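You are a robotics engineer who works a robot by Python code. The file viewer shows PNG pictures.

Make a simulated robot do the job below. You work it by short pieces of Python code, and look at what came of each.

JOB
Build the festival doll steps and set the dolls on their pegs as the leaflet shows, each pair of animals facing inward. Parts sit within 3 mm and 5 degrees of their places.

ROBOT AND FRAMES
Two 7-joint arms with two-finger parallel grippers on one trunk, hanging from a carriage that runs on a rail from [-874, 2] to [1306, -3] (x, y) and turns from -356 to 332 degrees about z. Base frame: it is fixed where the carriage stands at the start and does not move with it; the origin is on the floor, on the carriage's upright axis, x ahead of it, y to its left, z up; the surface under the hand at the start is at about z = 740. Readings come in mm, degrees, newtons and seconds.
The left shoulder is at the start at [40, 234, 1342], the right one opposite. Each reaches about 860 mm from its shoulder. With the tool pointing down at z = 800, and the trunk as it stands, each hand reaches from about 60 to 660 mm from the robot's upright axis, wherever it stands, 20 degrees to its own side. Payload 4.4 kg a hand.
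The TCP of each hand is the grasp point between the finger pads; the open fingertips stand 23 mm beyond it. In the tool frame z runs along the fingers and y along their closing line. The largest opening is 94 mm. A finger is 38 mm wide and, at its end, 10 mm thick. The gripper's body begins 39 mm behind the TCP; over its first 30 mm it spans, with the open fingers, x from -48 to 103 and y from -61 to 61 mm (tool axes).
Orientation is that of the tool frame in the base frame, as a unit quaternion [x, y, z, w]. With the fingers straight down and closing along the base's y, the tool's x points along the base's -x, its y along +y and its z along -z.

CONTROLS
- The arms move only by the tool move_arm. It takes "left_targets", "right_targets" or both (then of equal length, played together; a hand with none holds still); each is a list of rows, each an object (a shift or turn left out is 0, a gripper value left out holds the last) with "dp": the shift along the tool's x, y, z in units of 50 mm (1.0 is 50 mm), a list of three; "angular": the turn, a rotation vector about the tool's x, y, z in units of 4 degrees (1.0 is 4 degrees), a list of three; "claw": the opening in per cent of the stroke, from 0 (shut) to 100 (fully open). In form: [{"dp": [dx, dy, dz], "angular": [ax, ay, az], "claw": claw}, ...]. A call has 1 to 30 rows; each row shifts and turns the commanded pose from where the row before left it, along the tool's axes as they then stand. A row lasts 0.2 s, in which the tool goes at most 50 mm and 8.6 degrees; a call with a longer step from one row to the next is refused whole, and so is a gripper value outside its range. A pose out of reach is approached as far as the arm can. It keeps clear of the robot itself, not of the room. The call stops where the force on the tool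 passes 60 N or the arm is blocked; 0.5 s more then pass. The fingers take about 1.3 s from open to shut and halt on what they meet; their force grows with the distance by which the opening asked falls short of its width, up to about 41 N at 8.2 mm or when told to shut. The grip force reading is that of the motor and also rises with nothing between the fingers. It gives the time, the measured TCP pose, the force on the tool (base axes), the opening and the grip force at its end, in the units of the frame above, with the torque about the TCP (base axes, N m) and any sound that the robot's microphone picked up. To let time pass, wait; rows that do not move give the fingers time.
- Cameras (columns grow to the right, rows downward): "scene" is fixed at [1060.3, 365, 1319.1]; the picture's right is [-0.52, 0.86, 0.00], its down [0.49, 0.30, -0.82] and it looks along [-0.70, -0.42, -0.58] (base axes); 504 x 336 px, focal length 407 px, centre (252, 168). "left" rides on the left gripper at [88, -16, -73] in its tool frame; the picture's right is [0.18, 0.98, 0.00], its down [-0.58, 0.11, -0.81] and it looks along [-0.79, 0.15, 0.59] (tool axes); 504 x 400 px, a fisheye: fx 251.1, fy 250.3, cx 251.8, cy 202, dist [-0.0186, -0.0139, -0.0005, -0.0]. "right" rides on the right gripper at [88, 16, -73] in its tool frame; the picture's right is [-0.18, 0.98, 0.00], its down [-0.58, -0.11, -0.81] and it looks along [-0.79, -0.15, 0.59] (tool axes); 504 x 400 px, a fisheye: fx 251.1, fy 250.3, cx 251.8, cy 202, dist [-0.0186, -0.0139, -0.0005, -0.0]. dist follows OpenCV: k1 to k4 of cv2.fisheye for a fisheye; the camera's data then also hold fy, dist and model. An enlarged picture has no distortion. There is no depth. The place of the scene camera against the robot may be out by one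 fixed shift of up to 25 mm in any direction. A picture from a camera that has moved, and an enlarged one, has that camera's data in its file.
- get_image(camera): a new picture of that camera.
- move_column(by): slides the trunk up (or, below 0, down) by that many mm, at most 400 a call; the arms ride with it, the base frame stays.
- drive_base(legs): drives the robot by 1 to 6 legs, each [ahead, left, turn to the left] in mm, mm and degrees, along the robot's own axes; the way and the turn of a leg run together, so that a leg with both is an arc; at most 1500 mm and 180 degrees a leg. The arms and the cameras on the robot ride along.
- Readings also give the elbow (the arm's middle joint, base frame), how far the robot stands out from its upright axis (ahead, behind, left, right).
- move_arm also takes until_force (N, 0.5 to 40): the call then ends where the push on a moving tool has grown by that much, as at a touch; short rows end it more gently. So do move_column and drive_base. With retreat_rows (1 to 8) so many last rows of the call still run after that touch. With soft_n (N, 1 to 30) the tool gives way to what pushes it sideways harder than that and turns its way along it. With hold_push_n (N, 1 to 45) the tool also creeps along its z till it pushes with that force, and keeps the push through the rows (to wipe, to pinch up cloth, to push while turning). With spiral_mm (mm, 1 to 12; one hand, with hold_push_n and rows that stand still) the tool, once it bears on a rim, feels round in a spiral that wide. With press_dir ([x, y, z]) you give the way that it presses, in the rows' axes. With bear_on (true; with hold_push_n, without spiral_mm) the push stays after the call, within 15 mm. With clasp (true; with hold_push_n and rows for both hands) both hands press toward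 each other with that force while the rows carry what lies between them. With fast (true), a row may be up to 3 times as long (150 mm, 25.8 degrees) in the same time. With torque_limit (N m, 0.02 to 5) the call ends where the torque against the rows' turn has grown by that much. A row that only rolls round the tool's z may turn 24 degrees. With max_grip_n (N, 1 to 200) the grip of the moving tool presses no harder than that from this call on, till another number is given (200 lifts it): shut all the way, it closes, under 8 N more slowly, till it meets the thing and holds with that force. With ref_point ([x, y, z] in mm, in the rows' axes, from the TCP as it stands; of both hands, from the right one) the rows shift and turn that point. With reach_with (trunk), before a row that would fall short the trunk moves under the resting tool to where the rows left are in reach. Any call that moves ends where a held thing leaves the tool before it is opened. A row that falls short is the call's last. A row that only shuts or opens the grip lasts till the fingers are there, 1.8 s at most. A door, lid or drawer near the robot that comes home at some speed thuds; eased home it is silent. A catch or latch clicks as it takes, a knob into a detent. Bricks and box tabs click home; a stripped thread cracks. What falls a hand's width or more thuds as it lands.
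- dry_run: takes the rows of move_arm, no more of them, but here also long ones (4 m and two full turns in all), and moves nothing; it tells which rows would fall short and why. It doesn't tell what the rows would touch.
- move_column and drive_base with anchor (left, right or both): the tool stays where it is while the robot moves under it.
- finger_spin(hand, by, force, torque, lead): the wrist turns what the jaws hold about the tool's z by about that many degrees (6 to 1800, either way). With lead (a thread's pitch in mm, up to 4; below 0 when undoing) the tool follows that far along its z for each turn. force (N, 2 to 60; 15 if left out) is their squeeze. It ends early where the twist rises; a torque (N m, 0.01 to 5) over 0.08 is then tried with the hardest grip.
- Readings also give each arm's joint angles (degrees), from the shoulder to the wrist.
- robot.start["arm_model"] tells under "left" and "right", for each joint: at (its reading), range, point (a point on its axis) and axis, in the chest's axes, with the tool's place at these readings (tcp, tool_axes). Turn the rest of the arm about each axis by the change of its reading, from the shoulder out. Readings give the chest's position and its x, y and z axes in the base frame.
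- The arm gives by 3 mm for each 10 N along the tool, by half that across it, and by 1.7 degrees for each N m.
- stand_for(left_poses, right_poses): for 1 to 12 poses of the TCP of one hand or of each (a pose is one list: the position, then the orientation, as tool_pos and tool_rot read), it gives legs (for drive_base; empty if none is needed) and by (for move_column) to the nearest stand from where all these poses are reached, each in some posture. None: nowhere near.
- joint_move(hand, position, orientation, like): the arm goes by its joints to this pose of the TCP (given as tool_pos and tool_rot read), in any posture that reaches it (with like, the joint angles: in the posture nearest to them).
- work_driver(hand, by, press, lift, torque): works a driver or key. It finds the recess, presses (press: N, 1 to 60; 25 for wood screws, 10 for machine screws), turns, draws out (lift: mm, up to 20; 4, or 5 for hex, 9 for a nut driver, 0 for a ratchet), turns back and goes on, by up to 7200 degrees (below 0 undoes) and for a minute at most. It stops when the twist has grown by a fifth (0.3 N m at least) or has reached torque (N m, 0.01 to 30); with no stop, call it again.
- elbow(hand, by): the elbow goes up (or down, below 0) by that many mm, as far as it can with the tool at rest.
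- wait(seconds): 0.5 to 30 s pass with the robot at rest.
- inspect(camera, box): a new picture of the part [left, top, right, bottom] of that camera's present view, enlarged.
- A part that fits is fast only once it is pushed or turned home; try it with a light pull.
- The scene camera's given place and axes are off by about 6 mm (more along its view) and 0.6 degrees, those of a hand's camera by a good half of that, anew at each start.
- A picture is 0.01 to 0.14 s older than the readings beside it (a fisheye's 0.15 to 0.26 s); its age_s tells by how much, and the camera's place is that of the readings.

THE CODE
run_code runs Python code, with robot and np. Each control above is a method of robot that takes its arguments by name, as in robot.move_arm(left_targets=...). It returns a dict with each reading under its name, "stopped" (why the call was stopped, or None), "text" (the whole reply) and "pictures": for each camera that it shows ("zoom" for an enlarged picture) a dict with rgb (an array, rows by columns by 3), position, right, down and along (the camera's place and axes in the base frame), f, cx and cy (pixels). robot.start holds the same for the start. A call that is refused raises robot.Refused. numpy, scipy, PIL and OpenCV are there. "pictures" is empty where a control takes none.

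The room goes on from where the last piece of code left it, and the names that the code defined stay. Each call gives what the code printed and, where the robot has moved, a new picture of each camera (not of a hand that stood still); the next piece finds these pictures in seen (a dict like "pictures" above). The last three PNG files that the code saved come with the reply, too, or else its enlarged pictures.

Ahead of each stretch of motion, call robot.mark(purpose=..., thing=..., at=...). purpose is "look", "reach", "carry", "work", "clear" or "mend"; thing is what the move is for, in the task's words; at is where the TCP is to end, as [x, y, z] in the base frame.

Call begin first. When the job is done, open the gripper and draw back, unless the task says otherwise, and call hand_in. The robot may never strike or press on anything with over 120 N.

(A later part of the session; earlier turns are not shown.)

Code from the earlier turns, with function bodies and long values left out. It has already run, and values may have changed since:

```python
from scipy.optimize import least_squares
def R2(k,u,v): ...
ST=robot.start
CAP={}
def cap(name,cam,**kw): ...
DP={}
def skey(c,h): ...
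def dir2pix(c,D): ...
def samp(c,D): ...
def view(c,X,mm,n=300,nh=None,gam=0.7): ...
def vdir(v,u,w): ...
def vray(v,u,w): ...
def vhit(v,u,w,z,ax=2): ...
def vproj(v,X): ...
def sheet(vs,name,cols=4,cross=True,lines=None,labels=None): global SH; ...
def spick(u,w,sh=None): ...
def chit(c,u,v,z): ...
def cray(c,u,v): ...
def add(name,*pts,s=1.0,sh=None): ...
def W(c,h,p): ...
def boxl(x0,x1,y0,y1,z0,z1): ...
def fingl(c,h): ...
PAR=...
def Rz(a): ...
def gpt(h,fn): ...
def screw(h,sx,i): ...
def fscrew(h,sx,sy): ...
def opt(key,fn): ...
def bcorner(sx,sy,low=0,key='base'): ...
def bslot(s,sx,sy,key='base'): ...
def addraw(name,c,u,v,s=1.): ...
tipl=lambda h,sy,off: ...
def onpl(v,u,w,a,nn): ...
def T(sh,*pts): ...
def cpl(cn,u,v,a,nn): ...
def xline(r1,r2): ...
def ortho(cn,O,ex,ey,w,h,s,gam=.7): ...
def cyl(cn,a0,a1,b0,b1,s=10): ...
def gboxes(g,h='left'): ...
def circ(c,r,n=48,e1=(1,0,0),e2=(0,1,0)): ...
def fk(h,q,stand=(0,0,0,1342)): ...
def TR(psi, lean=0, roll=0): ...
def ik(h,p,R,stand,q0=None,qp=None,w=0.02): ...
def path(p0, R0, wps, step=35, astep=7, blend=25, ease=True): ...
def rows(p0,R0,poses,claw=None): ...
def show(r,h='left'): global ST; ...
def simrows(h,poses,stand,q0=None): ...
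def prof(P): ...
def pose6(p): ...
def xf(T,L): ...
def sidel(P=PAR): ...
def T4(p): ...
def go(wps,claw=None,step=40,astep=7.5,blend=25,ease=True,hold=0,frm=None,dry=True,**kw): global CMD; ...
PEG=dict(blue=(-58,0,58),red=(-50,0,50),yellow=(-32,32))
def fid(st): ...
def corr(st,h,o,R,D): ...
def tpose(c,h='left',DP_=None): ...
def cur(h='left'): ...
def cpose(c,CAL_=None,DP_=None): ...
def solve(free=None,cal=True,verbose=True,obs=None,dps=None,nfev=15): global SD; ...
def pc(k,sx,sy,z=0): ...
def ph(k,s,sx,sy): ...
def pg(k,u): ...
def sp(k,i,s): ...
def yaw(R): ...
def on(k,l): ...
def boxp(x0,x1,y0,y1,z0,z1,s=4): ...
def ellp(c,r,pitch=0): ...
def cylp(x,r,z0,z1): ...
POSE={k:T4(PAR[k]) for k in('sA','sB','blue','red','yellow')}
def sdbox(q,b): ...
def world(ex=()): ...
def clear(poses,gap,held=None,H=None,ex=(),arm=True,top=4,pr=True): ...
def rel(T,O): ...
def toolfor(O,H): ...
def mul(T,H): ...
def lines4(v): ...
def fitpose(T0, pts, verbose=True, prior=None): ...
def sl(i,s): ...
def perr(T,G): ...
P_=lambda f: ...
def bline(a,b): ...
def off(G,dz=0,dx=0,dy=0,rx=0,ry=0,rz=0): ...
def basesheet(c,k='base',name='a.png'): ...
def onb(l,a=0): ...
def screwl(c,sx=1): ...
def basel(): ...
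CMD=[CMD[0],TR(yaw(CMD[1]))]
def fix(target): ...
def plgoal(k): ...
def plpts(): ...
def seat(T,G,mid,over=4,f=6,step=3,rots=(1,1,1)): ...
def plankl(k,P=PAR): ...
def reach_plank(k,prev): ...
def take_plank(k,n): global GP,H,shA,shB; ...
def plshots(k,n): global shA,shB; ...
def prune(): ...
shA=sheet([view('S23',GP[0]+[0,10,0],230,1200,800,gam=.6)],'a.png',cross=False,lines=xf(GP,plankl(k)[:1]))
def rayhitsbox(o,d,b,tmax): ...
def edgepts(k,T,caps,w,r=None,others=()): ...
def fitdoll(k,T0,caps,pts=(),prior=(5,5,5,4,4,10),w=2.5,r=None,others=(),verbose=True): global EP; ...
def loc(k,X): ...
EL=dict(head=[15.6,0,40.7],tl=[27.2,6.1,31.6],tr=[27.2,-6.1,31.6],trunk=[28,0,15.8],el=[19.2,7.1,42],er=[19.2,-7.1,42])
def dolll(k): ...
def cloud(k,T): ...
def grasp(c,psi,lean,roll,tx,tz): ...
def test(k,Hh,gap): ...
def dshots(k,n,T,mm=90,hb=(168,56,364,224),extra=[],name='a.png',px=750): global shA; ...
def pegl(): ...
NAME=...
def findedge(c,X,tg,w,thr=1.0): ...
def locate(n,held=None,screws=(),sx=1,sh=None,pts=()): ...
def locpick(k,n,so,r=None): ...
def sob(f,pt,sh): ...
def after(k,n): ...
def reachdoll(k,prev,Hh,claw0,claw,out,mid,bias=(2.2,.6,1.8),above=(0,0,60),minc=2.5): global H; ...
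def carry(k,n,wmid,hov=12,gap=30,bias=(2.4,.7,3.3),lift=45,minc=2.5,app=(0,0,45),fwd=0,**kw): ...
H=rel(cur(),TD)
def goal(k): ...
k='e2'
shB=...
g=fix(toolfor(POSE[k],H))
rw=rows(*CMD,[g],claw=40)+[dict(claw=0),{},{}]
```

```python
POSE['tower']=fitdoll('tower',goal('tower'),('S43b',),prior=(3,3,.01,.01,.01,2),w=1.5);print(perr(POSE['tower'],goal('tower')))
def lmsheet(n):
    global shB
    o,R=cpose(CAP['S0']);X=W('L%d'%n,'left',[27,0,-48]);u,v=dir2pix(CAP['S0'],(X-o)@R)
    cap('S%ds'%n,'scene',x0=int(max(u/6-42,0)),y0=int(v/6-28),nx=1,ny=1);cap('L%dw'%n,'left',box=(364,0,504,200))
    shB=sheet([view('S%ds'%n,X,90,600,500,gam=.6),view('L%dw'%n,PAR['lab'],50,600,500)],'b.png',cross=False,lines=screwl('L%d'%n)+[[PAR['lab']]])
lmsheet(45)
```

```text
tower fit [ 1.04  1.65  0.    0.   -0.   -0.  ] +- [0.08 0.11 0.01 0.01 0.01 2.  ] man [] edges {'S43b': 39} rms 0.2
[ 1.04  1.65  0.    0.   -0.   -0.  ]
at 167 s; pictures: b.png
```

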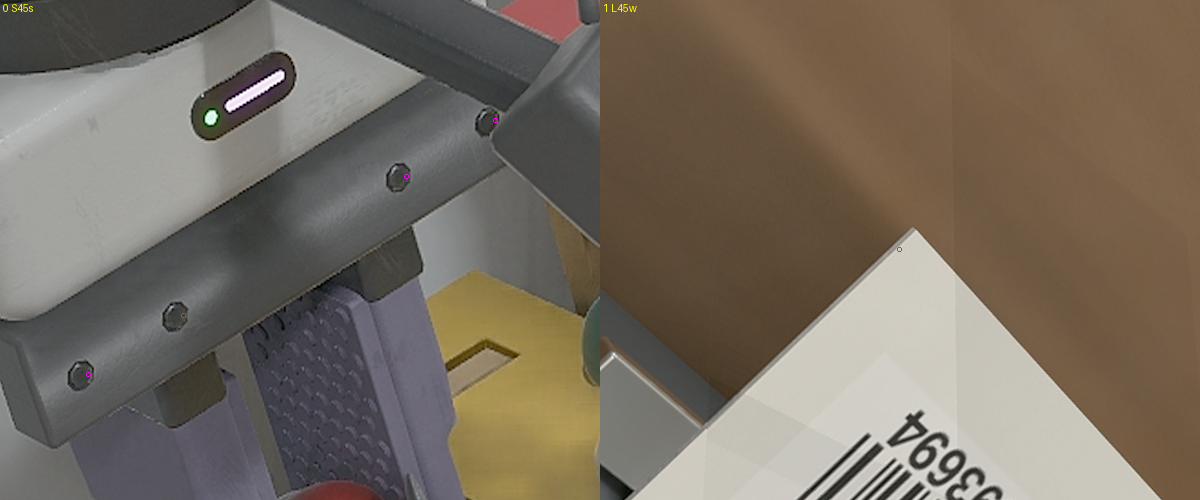

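```python
def locate2(n,held,screws,lab):
    c=CAP['L%s'%n];key=skey(c,'left')
    so=[sob(screw('left',1,i),pt,shB) for i,pt in screws]+[sob(lambda P,c,D:PAR['lab'],lab,shB)]
    def res(x):
        Dd={**DP,key:x};r=[]
        for f,cs,d in so:
            o2,R2=cpose(cs,None,Dd);r.append(np.cross(f(PAR,cs,Dd)-o2,R2@d)/.2)
        return np.concatenate(r+[x/[1.3,1.3,1.3,.12,.12,.12]])
    s=least_squares(res,np.zeros(6));DP[key]=s.x;print('by landmarks',s.x,abs(s.fun[:-6]).max().round(1))
    locate(n,held,screws,sh=shB);DP[key]=(DP[key]+s.x)/2
locate2(45,k,[(2,(81,376)),(1,(175,317)),(-1,(398,177)),(-2,(487,122))],(916,231))
TD=fitdoll(k,mul(cur(),H),('S45','L45'),[(EL['er'],shA,(375,343)),(EL['tl'],shA,(523,379)),(EL['tr'],shA,(443,433)),(EL['head'],shA,(405,314)),(EL['el'],shA,(1097,315)),(EL['er'],shA,(1242,341)),(EL['tl'],shA,(1125,192)),(EL['tr'],shA,(1242,215)),(EL['head'],shA,(1160,348))],prior=(2,2,2,3,3,4),w=1.5,others=('tower',))
e=perr(TD,goal(k));print(e,perr(cur(),CMD));H=rel(cur(),TD)
for gp in(20.6,28): clear([toolfor(off(goal(k),dz),H) for dz in(0,5,10)],gp,ex=(k,),arm=False)
```

```text
by landmarks [ 0.55 -1.85 -0.39 -0.03 -0.01 -0.05] 0.5
locate [ 0.19 -3.   -0.63 -0.45 -0.01  0.06] +- [0.1  0.29 0.17 0.08 0.07 0.08] n 66 med 0.25 scr [ 0.5 -0.2 -0.   0.4 -0.3  0.3 -0.1  0.2 -0.4  0.3  0.  -0.3]
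e2 fit [ 0.01 -0.64 -0.57 -0.15 -0.17  0.13] +- [0.07 0.12 0.12 0.19 0.34 0.47] man [0.8 0.5 0.3 0.9 0.4 0.9 0.6 0.5 0.3] edges {'S45': 32, 'L45': 29} rms 0.35
[ 1.65  0.58 15.9  -0.5   0.17  0.29] [-3.03 -2.48 -5.95 -0.35  0.35  0.17]
clear [(('fing', 'yellow'), (6.7, 0)), (('fing', 'sA'), (7.0, 1)), (('rail', 'p1'), (9.8, 0)), (('cam', 'p2'), (15.9, 0))] 
clear [(('fing', 'yellow'), (3.1, 2)), (('fing', 'sA'), (3.3, 1)), (('rail', 'p1'), (9.8, 0)), (('fing', 'p1'), (15.3, 0))]
at 167 s; pictures: none, as the robot has not moved
```

```python
def seat(T,G,mid,over=4,f=6,step=3,rots=(1,1,1)):
    e=perr(T,G);G2=off(G,0,0,0,*(e[3:]*(1-np.array(rots))))
    Hc=rel(CMD,T);wps=[toolfor(off(G2,mid),Hc),toolfor(off(G2,-over),Hc)];z0=ST['left_tool_pos'][2]
    r=go(wps,step=step,astep=1,blend=1,ease=False,hold=2,until_force=f)
    dz=e[2]+ST['left_tool_pos'][2]-z0
    if r['stopped']: CMD[:]=toolfor(off(G2,dz),Hc)
    print('height over seat by readings',round(dz,1));return r
seat(TD,goal(k),10.5,over=3,f=4.5,step=2.5,rots=(0,0,0))
dshots(k,46,goal(k),mm=90,hb=(168,56,364,224))
```

```text
stopped: stopped in row 9 (left hand): the force on the tool changed by as much as was asked; the commanded pose now lies on the row's line, as far along as the tool got | t 169.7
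  tool_pos [719.8, -296.9, 853.2];  tool_rot [0.703, 0.711, -0.003, -0.001];  wrist_force [-0.7, 1.0, 1.6];  ft_torque [0.04, 0.0, -0.01];  finger_gap 20.6;  finger_force 19.5;  joint angles [48.9, 27.9, -79.5, 42.8, 71.6, -57.2, -15.9];  elbow [614.6, -43.2, 1201.8];  chest position [131.8, -0.6, 1422.6];
  * left joints allow a turn about the tool's z of [150.0, -190.0]
  * stops so far 1
  * stopped in row 9 (left hand) the force on the tool changed by as much as was asked; the commanded pose now lies on the row's line, as far along as the tool got
  rows 10 err [-2.45 -3.76 -3.84] [-0.11  0.35  0.16]
height over seat by readings -1.4
at 170 s; pictures: scene, left, a.png
```

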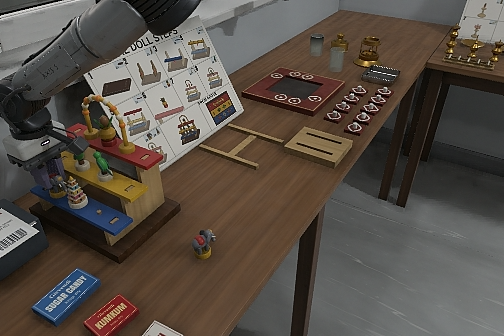

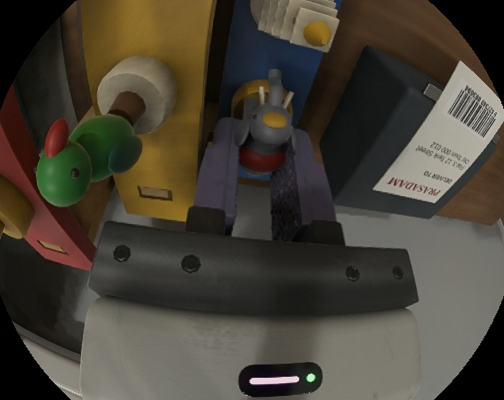

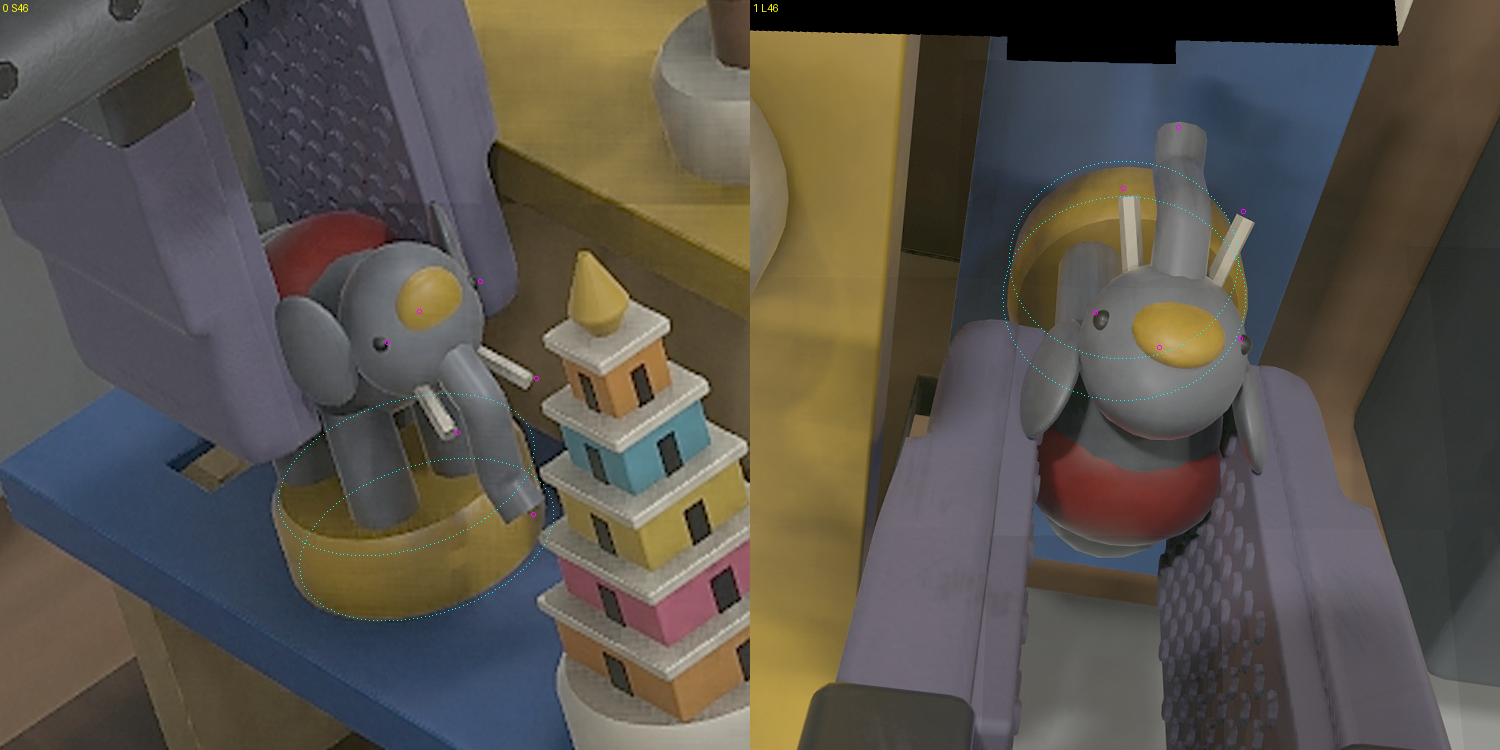

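```python
POSE[k]=off(goal(k),0,.7,-.5);HP=rel(cur(),POSE[k]);b=-perr(cur(),CMD)[:3];print(b);k='e1'
reachdoll(k,'e2',grasp([-3,0,34],180,0,0,-10,15),31,48,[np.array([1,-8,38]),np.array([25,-5,75])],[([750,-130,935],TR(45))],bias=b+[0,-2,1.5],above=(10,-15,85),minc=1.2)
dshots(k,47,POSE[k],hb=(168,56,364,224))
```

```text
[2.45 3.76 5.44]
clear [(('fing', 'e2'), (1.9, 0)), (('fing', 'yellow'), (3.4, 0)), (('fing', 'sA'), (3.7, 0)), (('rail', 'p1'), (12.1, 0))] 
clear [(('fing', 'e1'), (8.6, 50)), (('grip', 'table'), (25.4, 53)), (('fing', 'yellow'), (31.0, 33)), (('fing', 'tower'), (33.8, 7)), (('fing', 'p1'), (34.6, 8)), (('fing', 'p2'), (35.4, 13))] ('q', array([ 33.,  60., -99.,  81.,  55., -31., -98.]))
stopped: None | t 175.4
  tool_pos [662.5, 13.8, 788.5];  tool_rot [0.987, -0.16, -0.005, 0.001];  wrist_force [0.1, -0.3, 0.0];  ft_torque [0.01, -0.01, -0.02];  finger_gap 45.4;  finger_force 0.0;  joint angles [31.8, 59.7, -97.4, 81.2, 55.5, -31.4, -98.4];  elbow [664.9, 170.7, 1239.3];  chest position [131.9, -0.6, 1422.9];
  * left_mean force [-0.02, -0.27, -0.01]
  * right_mean force [-0.16, 0.3, -0.18]
  * left joints allow a turn about the tool's z of [110.0, -360.0]
  * stops so far 1
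to grasp [-0.04 -0.01  0.15  0.04  0.61  0.32]
at 175 s; pictures: scene, left, a.png
```

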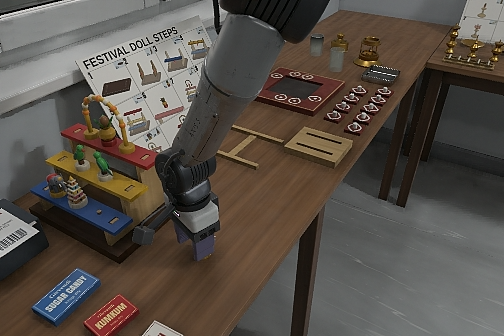

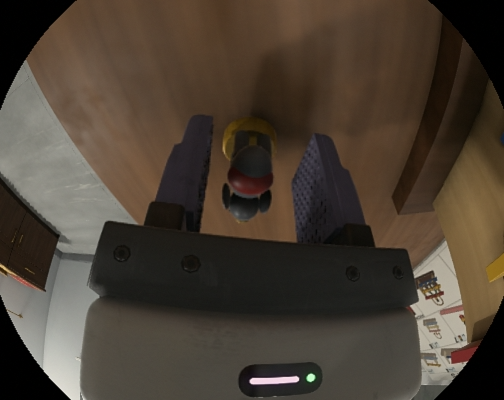

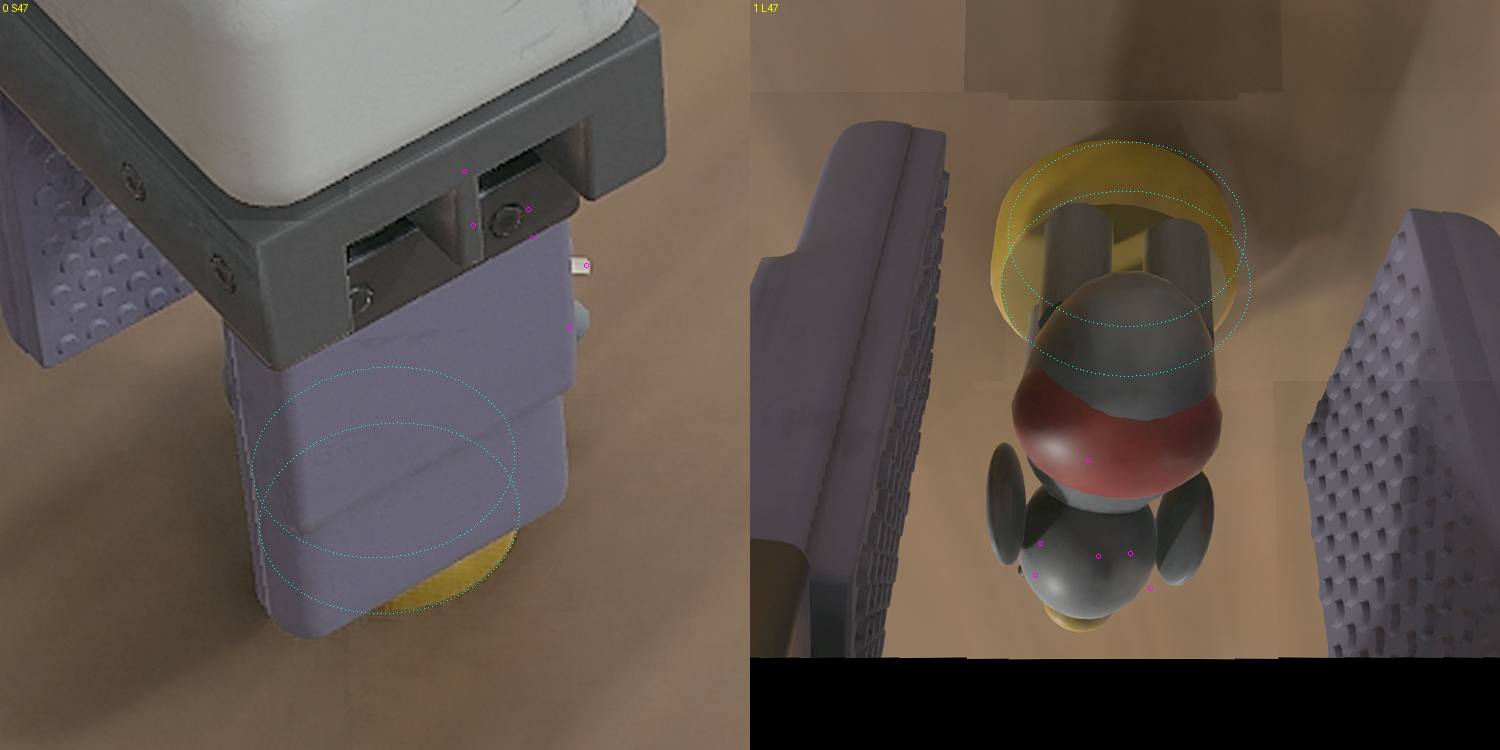

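```python
import inspect as _i
print(k, CMD[0], cur()[0])
Hp=locpick(k,47,[sob(screw('left',1,i),pt,shA) for i,pt in ((-1,(133,181)),(-2,(222,274)))])
print(Hp, H)
g=fix(toolfor(POSE[k],H))
print(g[0]-CMD[0])
```

```text
e1 [664.07  15.89 795.33] [661.58  14.11 788.54]
e1 fit [-0.6   0.21 -0.95  0.   -0.   -0.  ] +- [0.43 0.09 0.67 0.01 0.01 1.  ] man [] edges {'L47': 39} rms 0.1
[-1.15 -1.26 -0.71 -0.07  0.11  0.01] [ 0.4 -0.9 -0.5  0.6 -0.5 -0.1  0.6 -0.9  0.2] range by size 154.3561668653207 by position 153.21770833383422
(array([-11.71,  -1.88,  48.57]), array([[-1.  , -0.01, -0.01],
       [-0.01,  1.  ,  0.  ],
       [ 0.01,  0.  , -1.  ]])) (array([-13.,   0.,  49.]), array([[-1.,  0.,  0.],
       [ 0.,  1.,  0.],
       [ 0.,  0., -1.]]))
[1.19 1.27 0.56]
at 175 s; pictures: none, as the robot has not moved
```

```python
robot.mark(purpose='reach',thing=NAME[k],at=g[0].round().tolist())
rw=rows(*CMD,[g],claw=40)+[dict(claw=0),{},{}]
show(robot.move_arm(left_targets=rw,max_grip_n=20)); CMD[:]=g
print(rel(cur(),POSE[k]))
G=goal(k);tp,tR=toolfor(G,H);print(G,tp,tR, CMD[1])
bias=np.array((2.8,2.5,6));tp=tp+bias
for mids in ([([745,-60,920],TR(45)),(tp+[38,10,48],tR)],):
    wps=[(CMD[0]+[0,0,70],CMD[1])]+mids+[(tp+(12,0,26),tR),(tp+[2,0,14],tR)]
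    o=clear([(p-bias,R) for p,R in path(*CMD,wps,step=8)[6:]],20.6,k,H,top=9)
print(TR(45))
```

```text
stopped: None | t 177.5
  tool_pos [663.3, 13.8, 788.1];  tool_rot [0.986, -0.164, 0.002, 0.002];  wrist_force [1.0, -0.5, -0.4];  ft_torque [0.03, 0.02, -0.02];  finger_gap 20.3;  finger_force 19.3;  joint angles [31.6, 59.8, -97.2, 81.5, 53.7, -31.5, -97.4];  elbow [667.4, 170.9, 1236.0];  chest position [131.8, -0.6, 1422.9];
  * left_mean force [-0.1, 0.15, 0.1]
  * right_mean force [-0.14, 0.02, 0.16]
  * left joints allow a turn about the tool's z of [110.0, -360.0]
  * stops so far 1
(array([-13.91,   0.14,  48.7 ]), array([[-1.,  0.,  0.],
       [ 0.,  1.,  0.],
       [-0.,  0., -1.]]))
(array([ 717.04, -167.28,  804.15]), array([[ 0.01,  1.  ,  0.  ],
       [-1.  ,  0.01,  0.  ],
       [ 0.  , -0.  ,  1.  ]])) [ 716.92 -154.28  853.15] [[-0.01  1.   -0.  ]
 [ 1.    0.01 -0.  ]
 [-0.   -0.   -1.  ]] [[ 0.95 -0.33  0.01]
 [-0.33 -0.95  0.  ]
 [ 0.01 -0.   -1.  ]]
clear [(('fing', 'yellow'), (8.8, 35)), (('fing', 'sB'), (11.6, 35)), (('e1', 'blue'), (14.0, 35)), (('e1', 'yellow'), (16.0, 35)), (('rail', 'p2'), (17.5, 35)), (('e1', 'tower'), (18.6, 35)), (('e1', 'sB'), (22.3, 35)), (('fing', 'p2'), (22.8, 35)), (('e1', 'p2'), (28.0, 35))] ('q', array([ 40.,  51., -80.,  75.,  66., -54.,  -4.]))
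[[ 0.71  0.71  0.  ]
 [ 0.71 -0.71  0.  ]
 [ 0.    0.   -1.  ]]
at 178 s; pictures: scene, left
```

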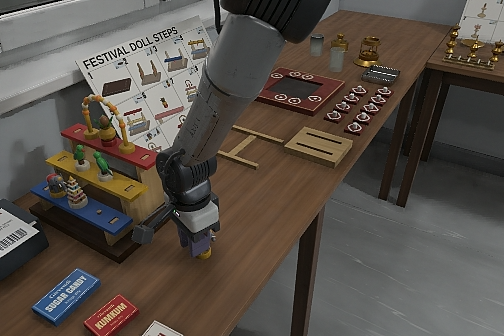

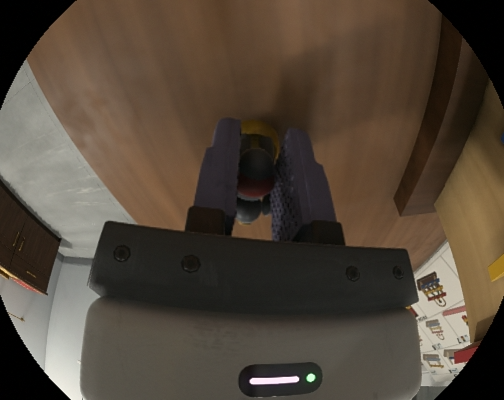

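```python
carry(k,48,lambda tp,tR:[([745,-60,920],TR(45)),(tp+[38,10,48],tR)],gap=20.6,app=(12,0,26),fwd=2,lift=70,bias=(2.8,2.5,6),hov=14)
lmsheet(48)
print(perr(mul(cur(),H),goal(k)))
```

```text
clear [(('fing', 'yellow'), (8.8, 35)), (('fing', 'sB'), (11.6, 35)), (('e1', 'blue'), (14.0, 35)), (('e1', 'yellow'), (16.0, 35)), (('rail', 'p2'), (17.5, 35)), (('e1', 'tower'), (18.6, 35)), (('e1', 'sB'), (22.3, 35)), (('fing', 'p2'), (22.8, 35)), (('e1', 'p2'), (28.0, 35))] ('q', array([ 40.,  51., -80.,  75.,  66., -54.,  -4.]))
stopped: None | t 182.6
  tool_pos [719.5, -155.7, 868.3];  tool_rot [0.704, 0.71, -0.005, 0.001];  wrist_force [0.8, 0.1, 0.0];  ft_torque [0.02, -0.03, 0.02];  finger_gap 20.3;  finger_force 19.9;  joint angles [40.7, 51.2, -80.7, 74.7, 66.2, -53.7, -4.1];  elbow [675.0, 98.6, 1230.2];  chest position [131.7, -0.7, 1423.1];
  * left_mean force [-0.34, -0.39, -0.67]
  * right_mean force [0.12, -0.36, 0.06]
  * left joints allow a turn about the tool's z of [170.0, -270.0]
  * stops so far 1
  rows 24 err [-2.98 -3.65 -5.  ] [-0.43  0.35 -0.  ]
[ 1.52 -1.52 15.1  -0.43  0.35 -0.  ]
at 183 s; pictures: scene, left, a.png, b.png
```

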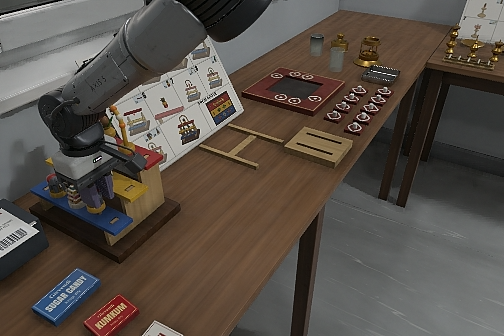

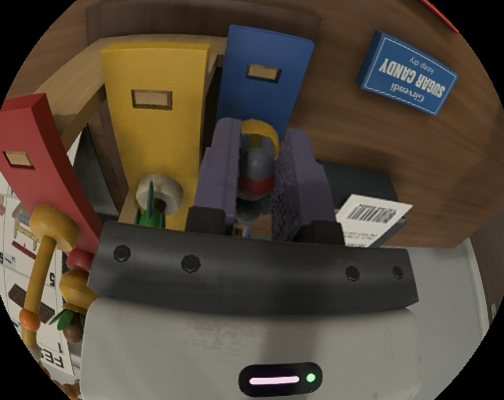

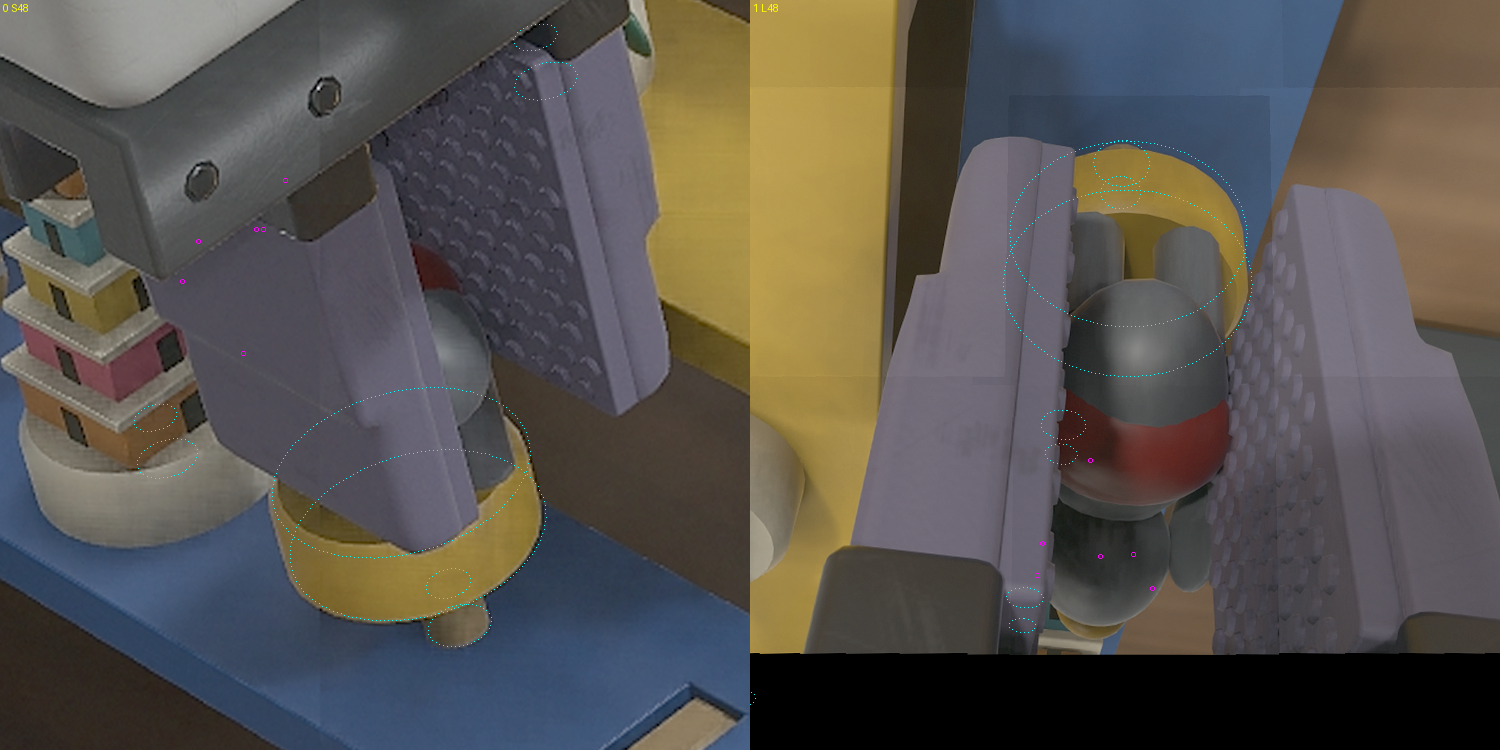

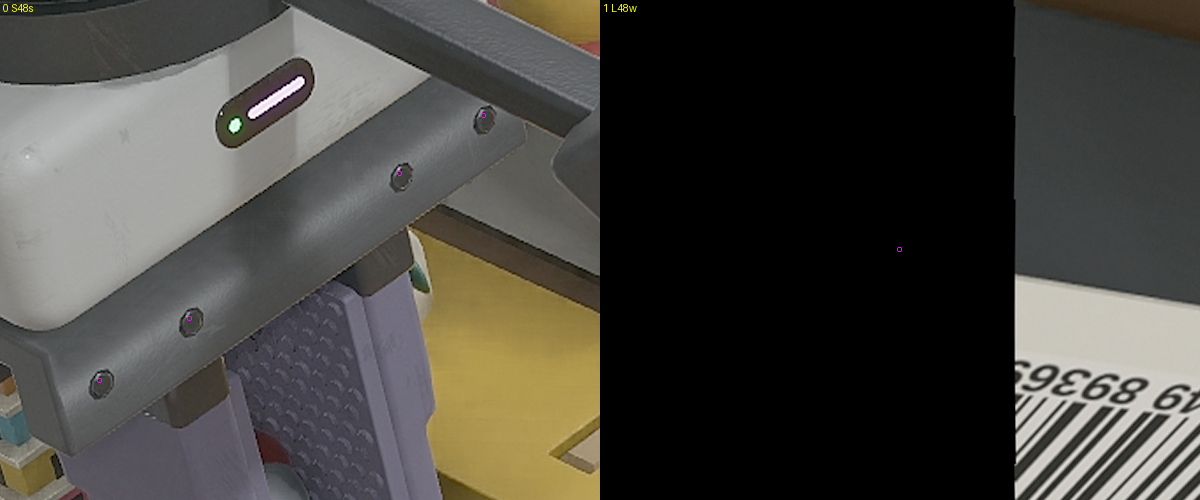

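```python
n=48
X=W('L48','left',[27,0,-48])
cap('L48w','left',box=(308,168,420,252))
shB=sheet([view('S48s',X,90,600,500,gam=.6),view('L48w',PAR['lab'],50,600,500)],'b.png',cross=False,lines=screwl('L48')+[[PAR['lab']]])
print(EL)
```

```text
{'head': [15.6, 0, 40.7], 'tl': [27.2, 6.1, 31.6], 'tr': [27.2, -6.1, 31.6], 'trunk': [28, 0, 15.8], 'el': [19.2, 7.1, 42], 'er': [19.2, -7.1, 42]}
at 183 s; pictures: b.png
```

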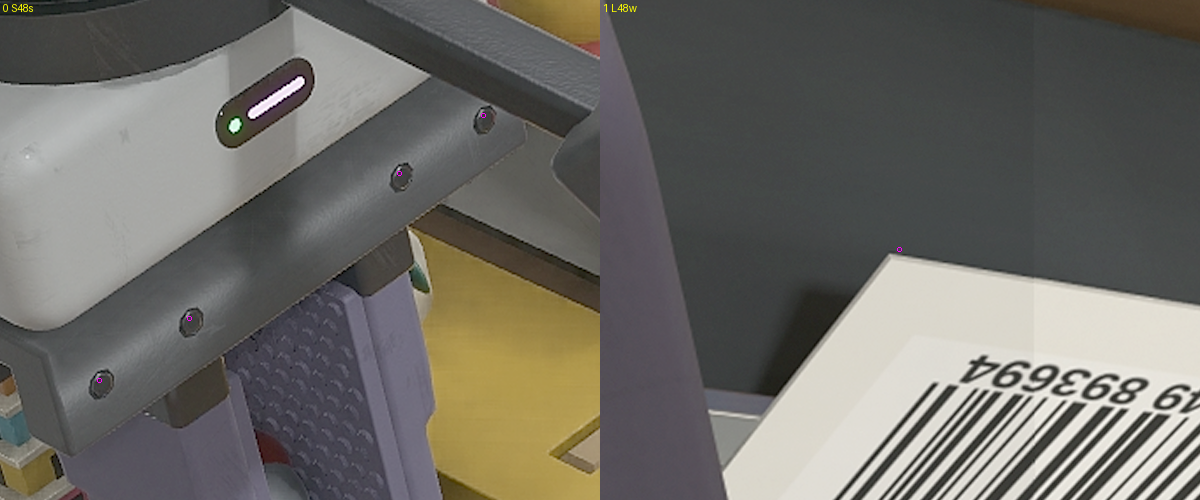

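```python
locate2(48,k,[(2,(102,384)),(1,(191.5,322)),(-1,(401.5,177)),(-2,(484,120))],(891,254))
TD=fitdoll(k,mul(cur(),H),('S48','L48'),[(EL['head'],shA,(1108,565))],prior=(2,2,2,3,3,4),w=1.5)
print(perr(TD,goal(k)))
print(rel(tpose(CAP['L48']),TD))
shC=sheet([view(c+'48',TD[0]+[0,0,25],90,750,gam=.65) for c in'SL'],'c.png',cross=False,lines=xf(TD,dolll(k))+pegl())
```

```text
by landmarks [ 0.4   0.59 -0.13 -0.01 -0.05  0.04] 0.6
locate [-0.37 -1.39 -1.28 -0.47 -0.39 -0.06] +- [0.11 0.17 0.18 0.13 0.08 0.1 ] n 75 med 0.5 scr [ 0.6 -0.  -0.4  0.1  0.1 -0.1 -0.9  0.9 -0.3 -1.2  0.8  0.2]
e1 fit [-0.44 -0.94 -0.66  0.05  1.24  2.13] +- [0.11 0.17 0.29 1.36 0.95 2.56] man [3.7] edges {'S48': 37, 'L48': 21} rms 0.54
[ 1.28 -3.05 13.79 -0.62  1.35  2.12]
(array([-13.92,  -0.45,  49.68]), array([[-1.  ,  0.04, -0.  ],
       [ 0.04,  1.  ,  0.02],
       [ 0.  ,  0.02, -1.  ]]))
at 183 s; pictures: c.png
```

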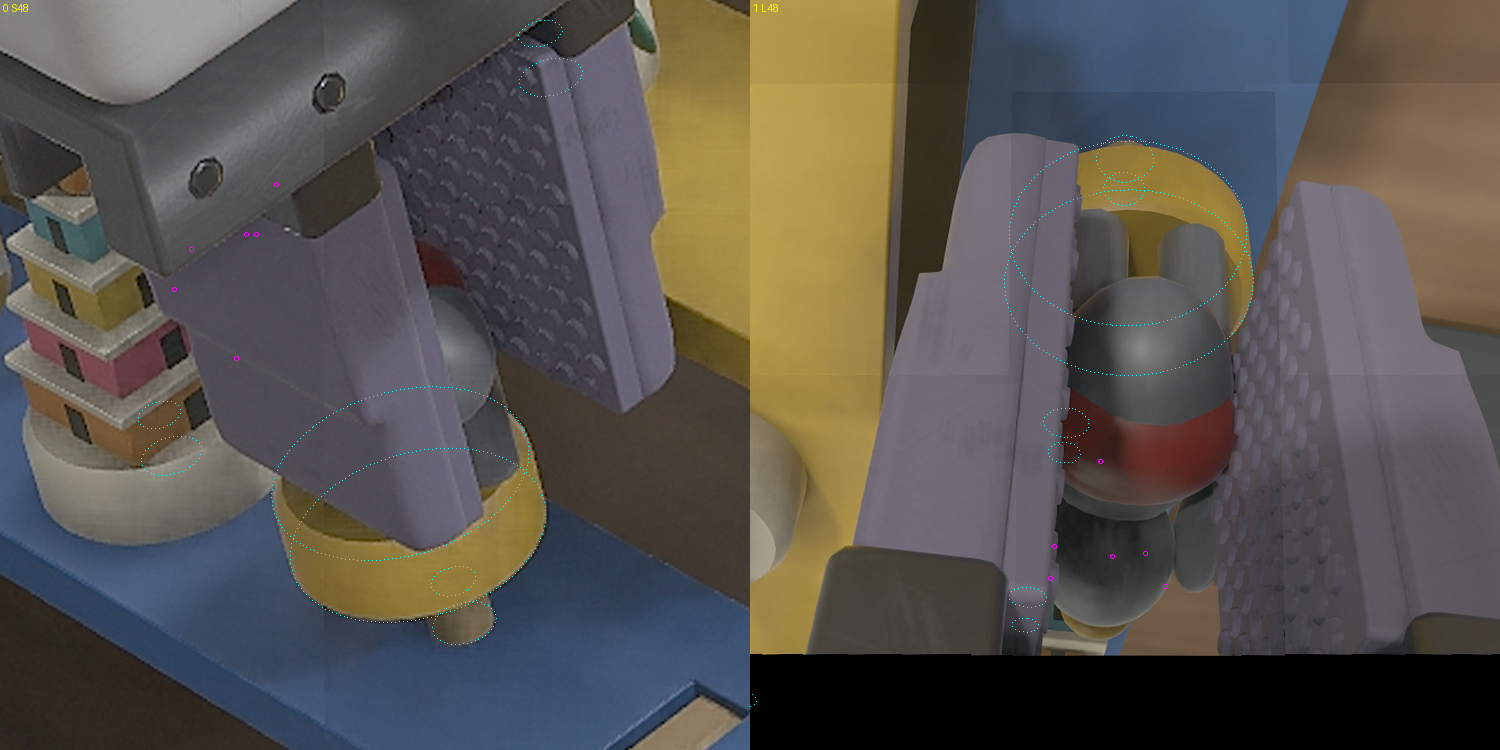

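```python
key=skey(CAP['L48'],'left')
DP[key]=np.array([0.4,0.59,-0.13,-0.01,-0.05,0.04])
a,b,cc,dd,ee=PAR['pl']
SL=[]
for kk in PEG: SL+=xf(POSE[kk],[boxl(-a,a,-b,b,0,0)[0]]+[boxl(s*cc-dd,s*cc+dd,-ee,ee,0,0)[0] for s in(-1,1)])
G=goal(k)
def slot(kk):
    c=[POSE[kk][0]+POSE[kk][1]@[s*cc,0,0] for s in(-1,1)];return max(c,key=lambda p:p[1])
shC=sheet([view('L48',G[0],25,600,gam=.65),view('L48',slot('blue'),75,600,gam=.65),view('L48',slot('yellow'),75,600,gam=.65)],'c.png',cross=False,lines=SL+pegl())
shD=sheet([view('L48',G[0],25,700,gam=.65),view('S48',G[0],25,700,gam=.65)],'d.png',cross=False)
```

```text
at 183 s; pictures: c.png, d.png
```

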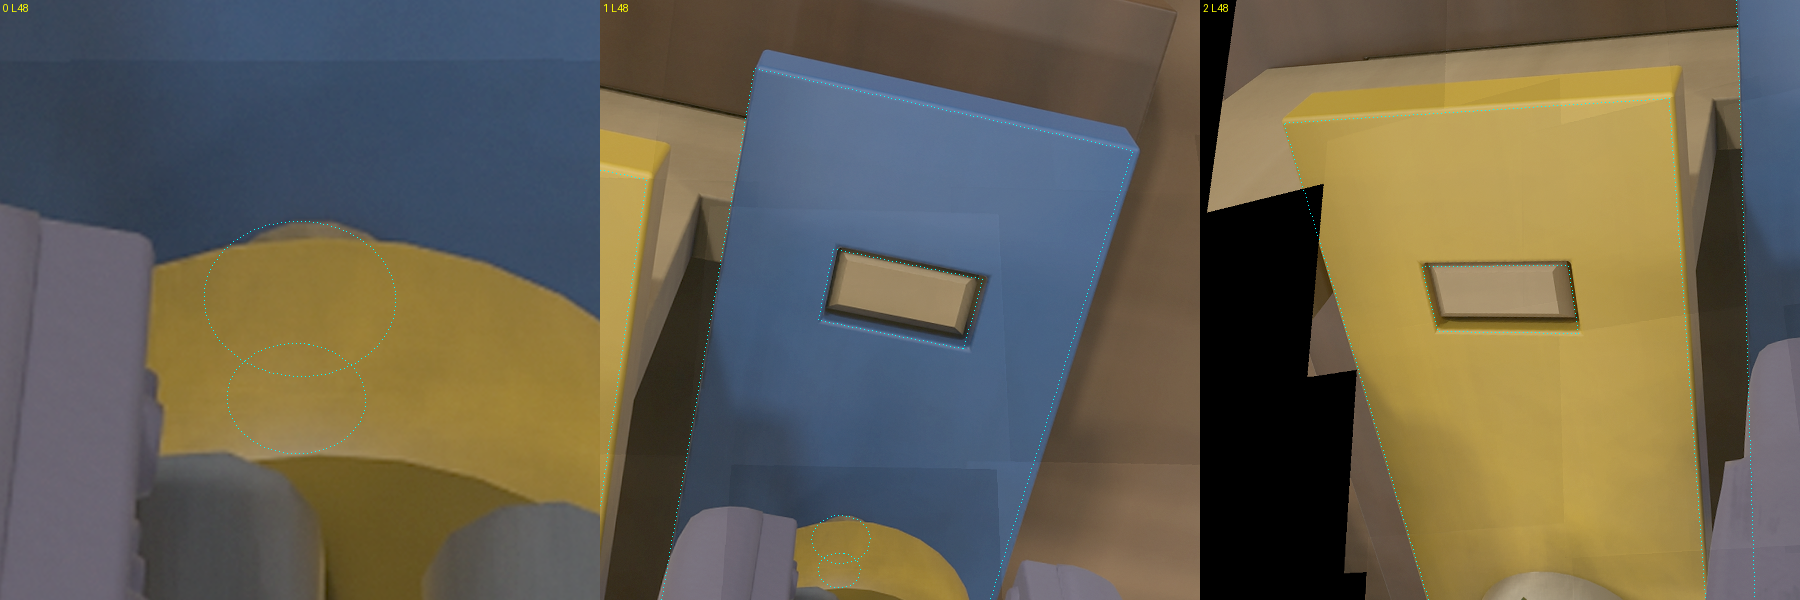

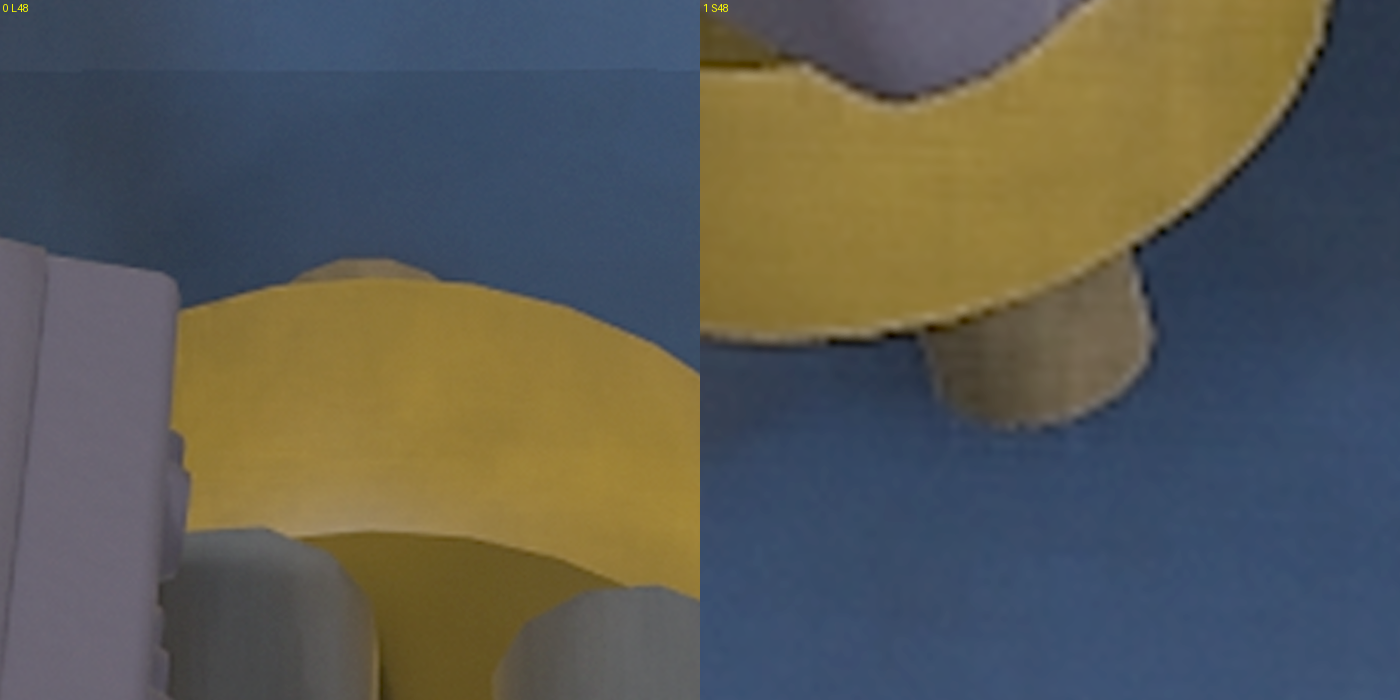

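```python
DP[key]=np.array([0.05,0.55,-0.13,-0.01,-0.05,0.04])
TD=fitdoll(k,mul(cur(),H),('S48','L48'),[],prior=(2,2,2,2,2,4),w=1.5)
print(perr(TD,goal(k)))
TD2=fitdoll(k,mul(cur(),H),('S48','L48'),[(EL['head'],shA,(1108,565))],prior=(2,2,2,2,2,4),w=1.5)
print(perr(TD2,goal(k)))
shC=sheet([view(c+'48',TD[0]+[0,0,25],90,750,gam=.65) for c in'SL'],'c.png',cross=False,lines=xf(TD,dolll(k))+pegl())
```

```text
e1 fit [ 0.02 -1.53 -1.12  0.42 -0.42  0.  ] +- [0.1  0.15 0.3  1.2  0.98 4.  ] man [] edges {'S48': 37, 'L48': 19} rms 0.37
[ 1.64 -2.51 13.85 -0.02 -0.13  0.04]
e1 fit [-0.03 -1.5  -0.92  0.21  0.39  3.15] +- [0.1  0.15 0.27 1.17 0.89 2.41] man [3.1] edges {'S48': 37, 'L48': 18} rms 0.2
[ 1.59 -2.48 14.05 -0.24  0.68  3.19]
at 183 s; pictures: c.png
```

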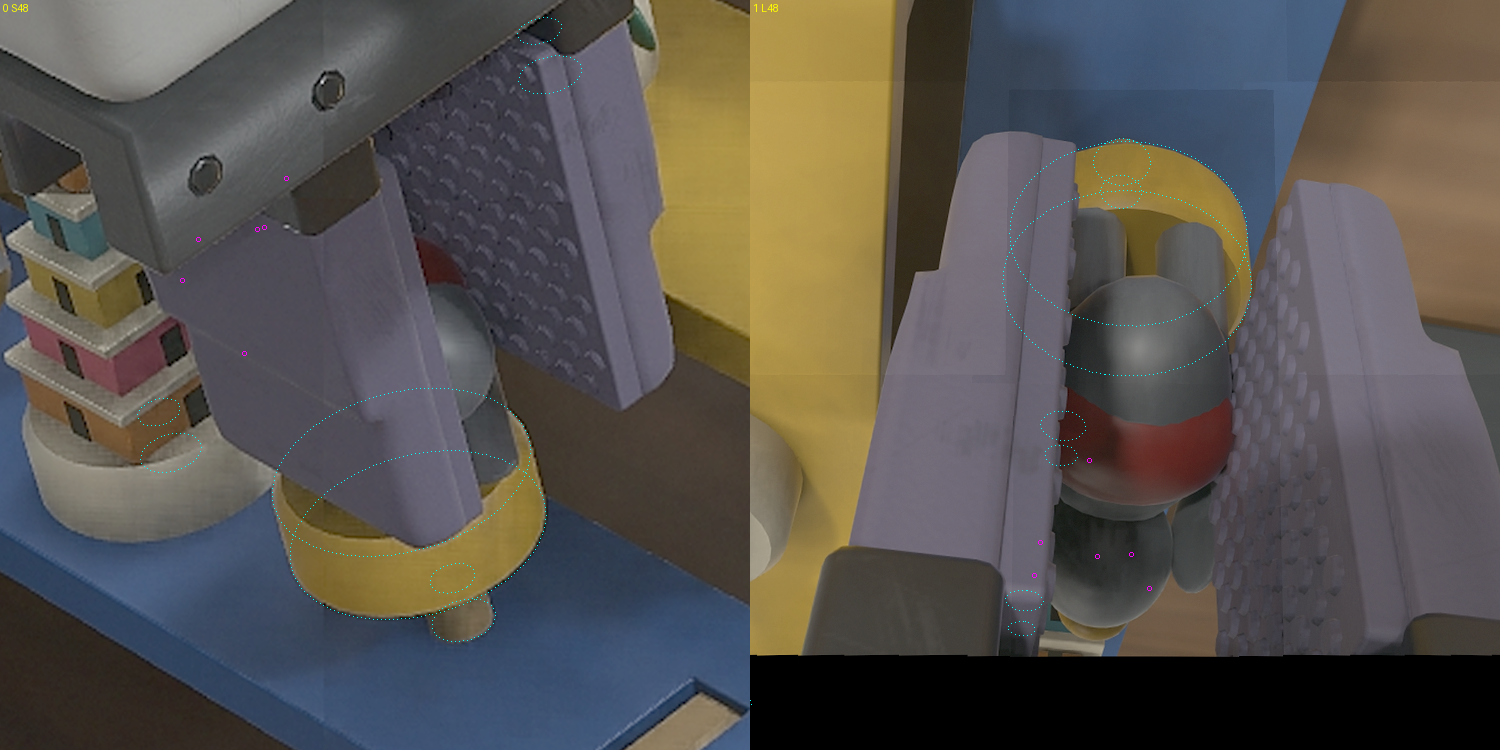

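```python
r=seat(TD,goal(k),10.5,over=3,f=4.5,step=2.5,rots=(0,0,0))
dshots(k,49,goal(k))
```

```text
stopped: stopped in row 9 (left hand): the force on the tool changed by as much as was asked; the commanded pose now lies on the row's line, as far along as the tool got | t 184.9
  tool_pos [717.0, -152.2, 854.1];  tool_rot [0.704, 0.71, -0.005, 0.001];  wrist_force [-0.6, -0.9, 0.5];  ft_torque [0.01, -0.01, 0.0];  finger_gap 20.3;  finger_force 19.9;  joint angles [39.7, 50.0, -80.6, 72.4, 66.2, -52.3, -5.0];  elbow [665.9, 93.7, 1221.9];  chest position [131.8, -0.7, 1423.1];
  * left joints allow a turn about the tool's z of [170.0, -270.0]
  * stops so far 1
  * stopped in row 9 (left hand) the force on the tool changed by as much as was asked; the commanded pose now lies on the row's line, as far along as the tool got
  rows 10 err [-3.85 -2.64 -2.34] [-0.43  0.35 -0.  ]
height over seat by readings -0.3
at 185 s; pictures: scene, left, a.png
```

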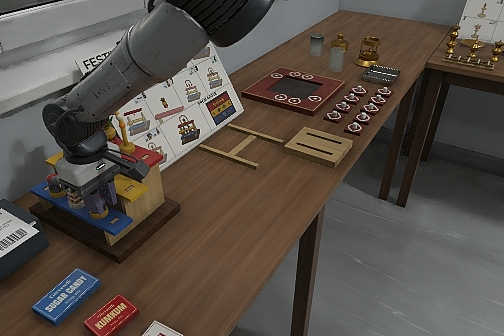

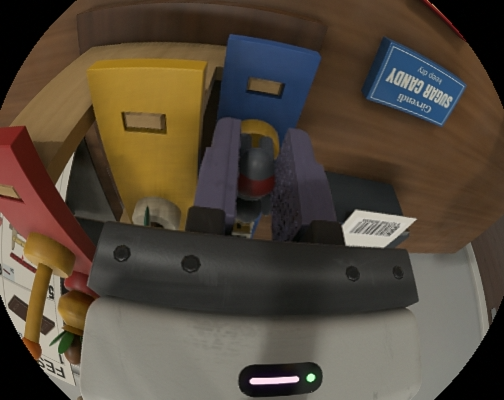

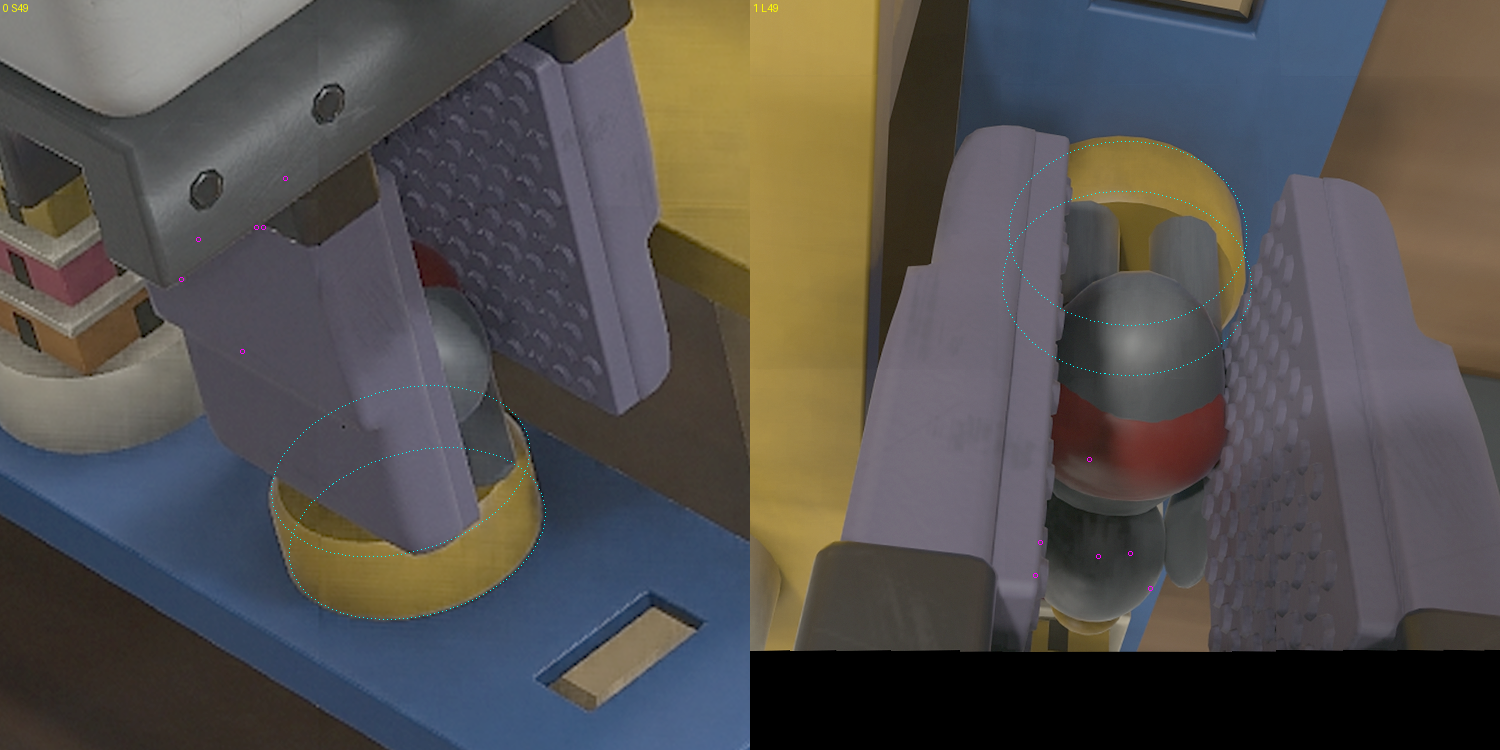

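```python
POSE[k]=goal(k)
b=CMD[0]-cur()[0];print(b)
wps=[(CMD[0]+[1,8,38],CMD[1]),(CMD[0]+[15,30,80],CMD[1]),(np.array([640,70,1010.]),TR(60))]
o=clear([(p-b,R) for p,R in path(*CMD,wps,step=5)],29,top=9)
print(cur()[1].round(2))
rw=rows(*CMD,wps,step=32,astep=7) if 'step' in _i.signature(rows).parameters else None
```

```text
[3.85 2.64 5.  ]
clear [(('fing', 'yellow'), (2.0, 0)), (('fing', 'sB'), (2.4, 0)), (('fing', 'e1'), (2.5, 0)), (('rail', 'p2'), (13.9, 0)), (('fing', 'p2'), (17.7, 0)), (('body', 'p2'), (24.6, 0)), (('bbox', 'p2'), (25.9, 0)), (('fing', 'blue'), (28.5, 0)), (('rail', 'red'), (30.9, 0))] ('q', array([ 33.,  92., -88., 124.,  53., -46., -16.]))
[[-0.01  1.   -0.01]
 [ 1.    0.01 -0.01]
 [-0.01 -0.01 -1.  ]]
at 185 s; pictures: none, as the robot has not moved
```

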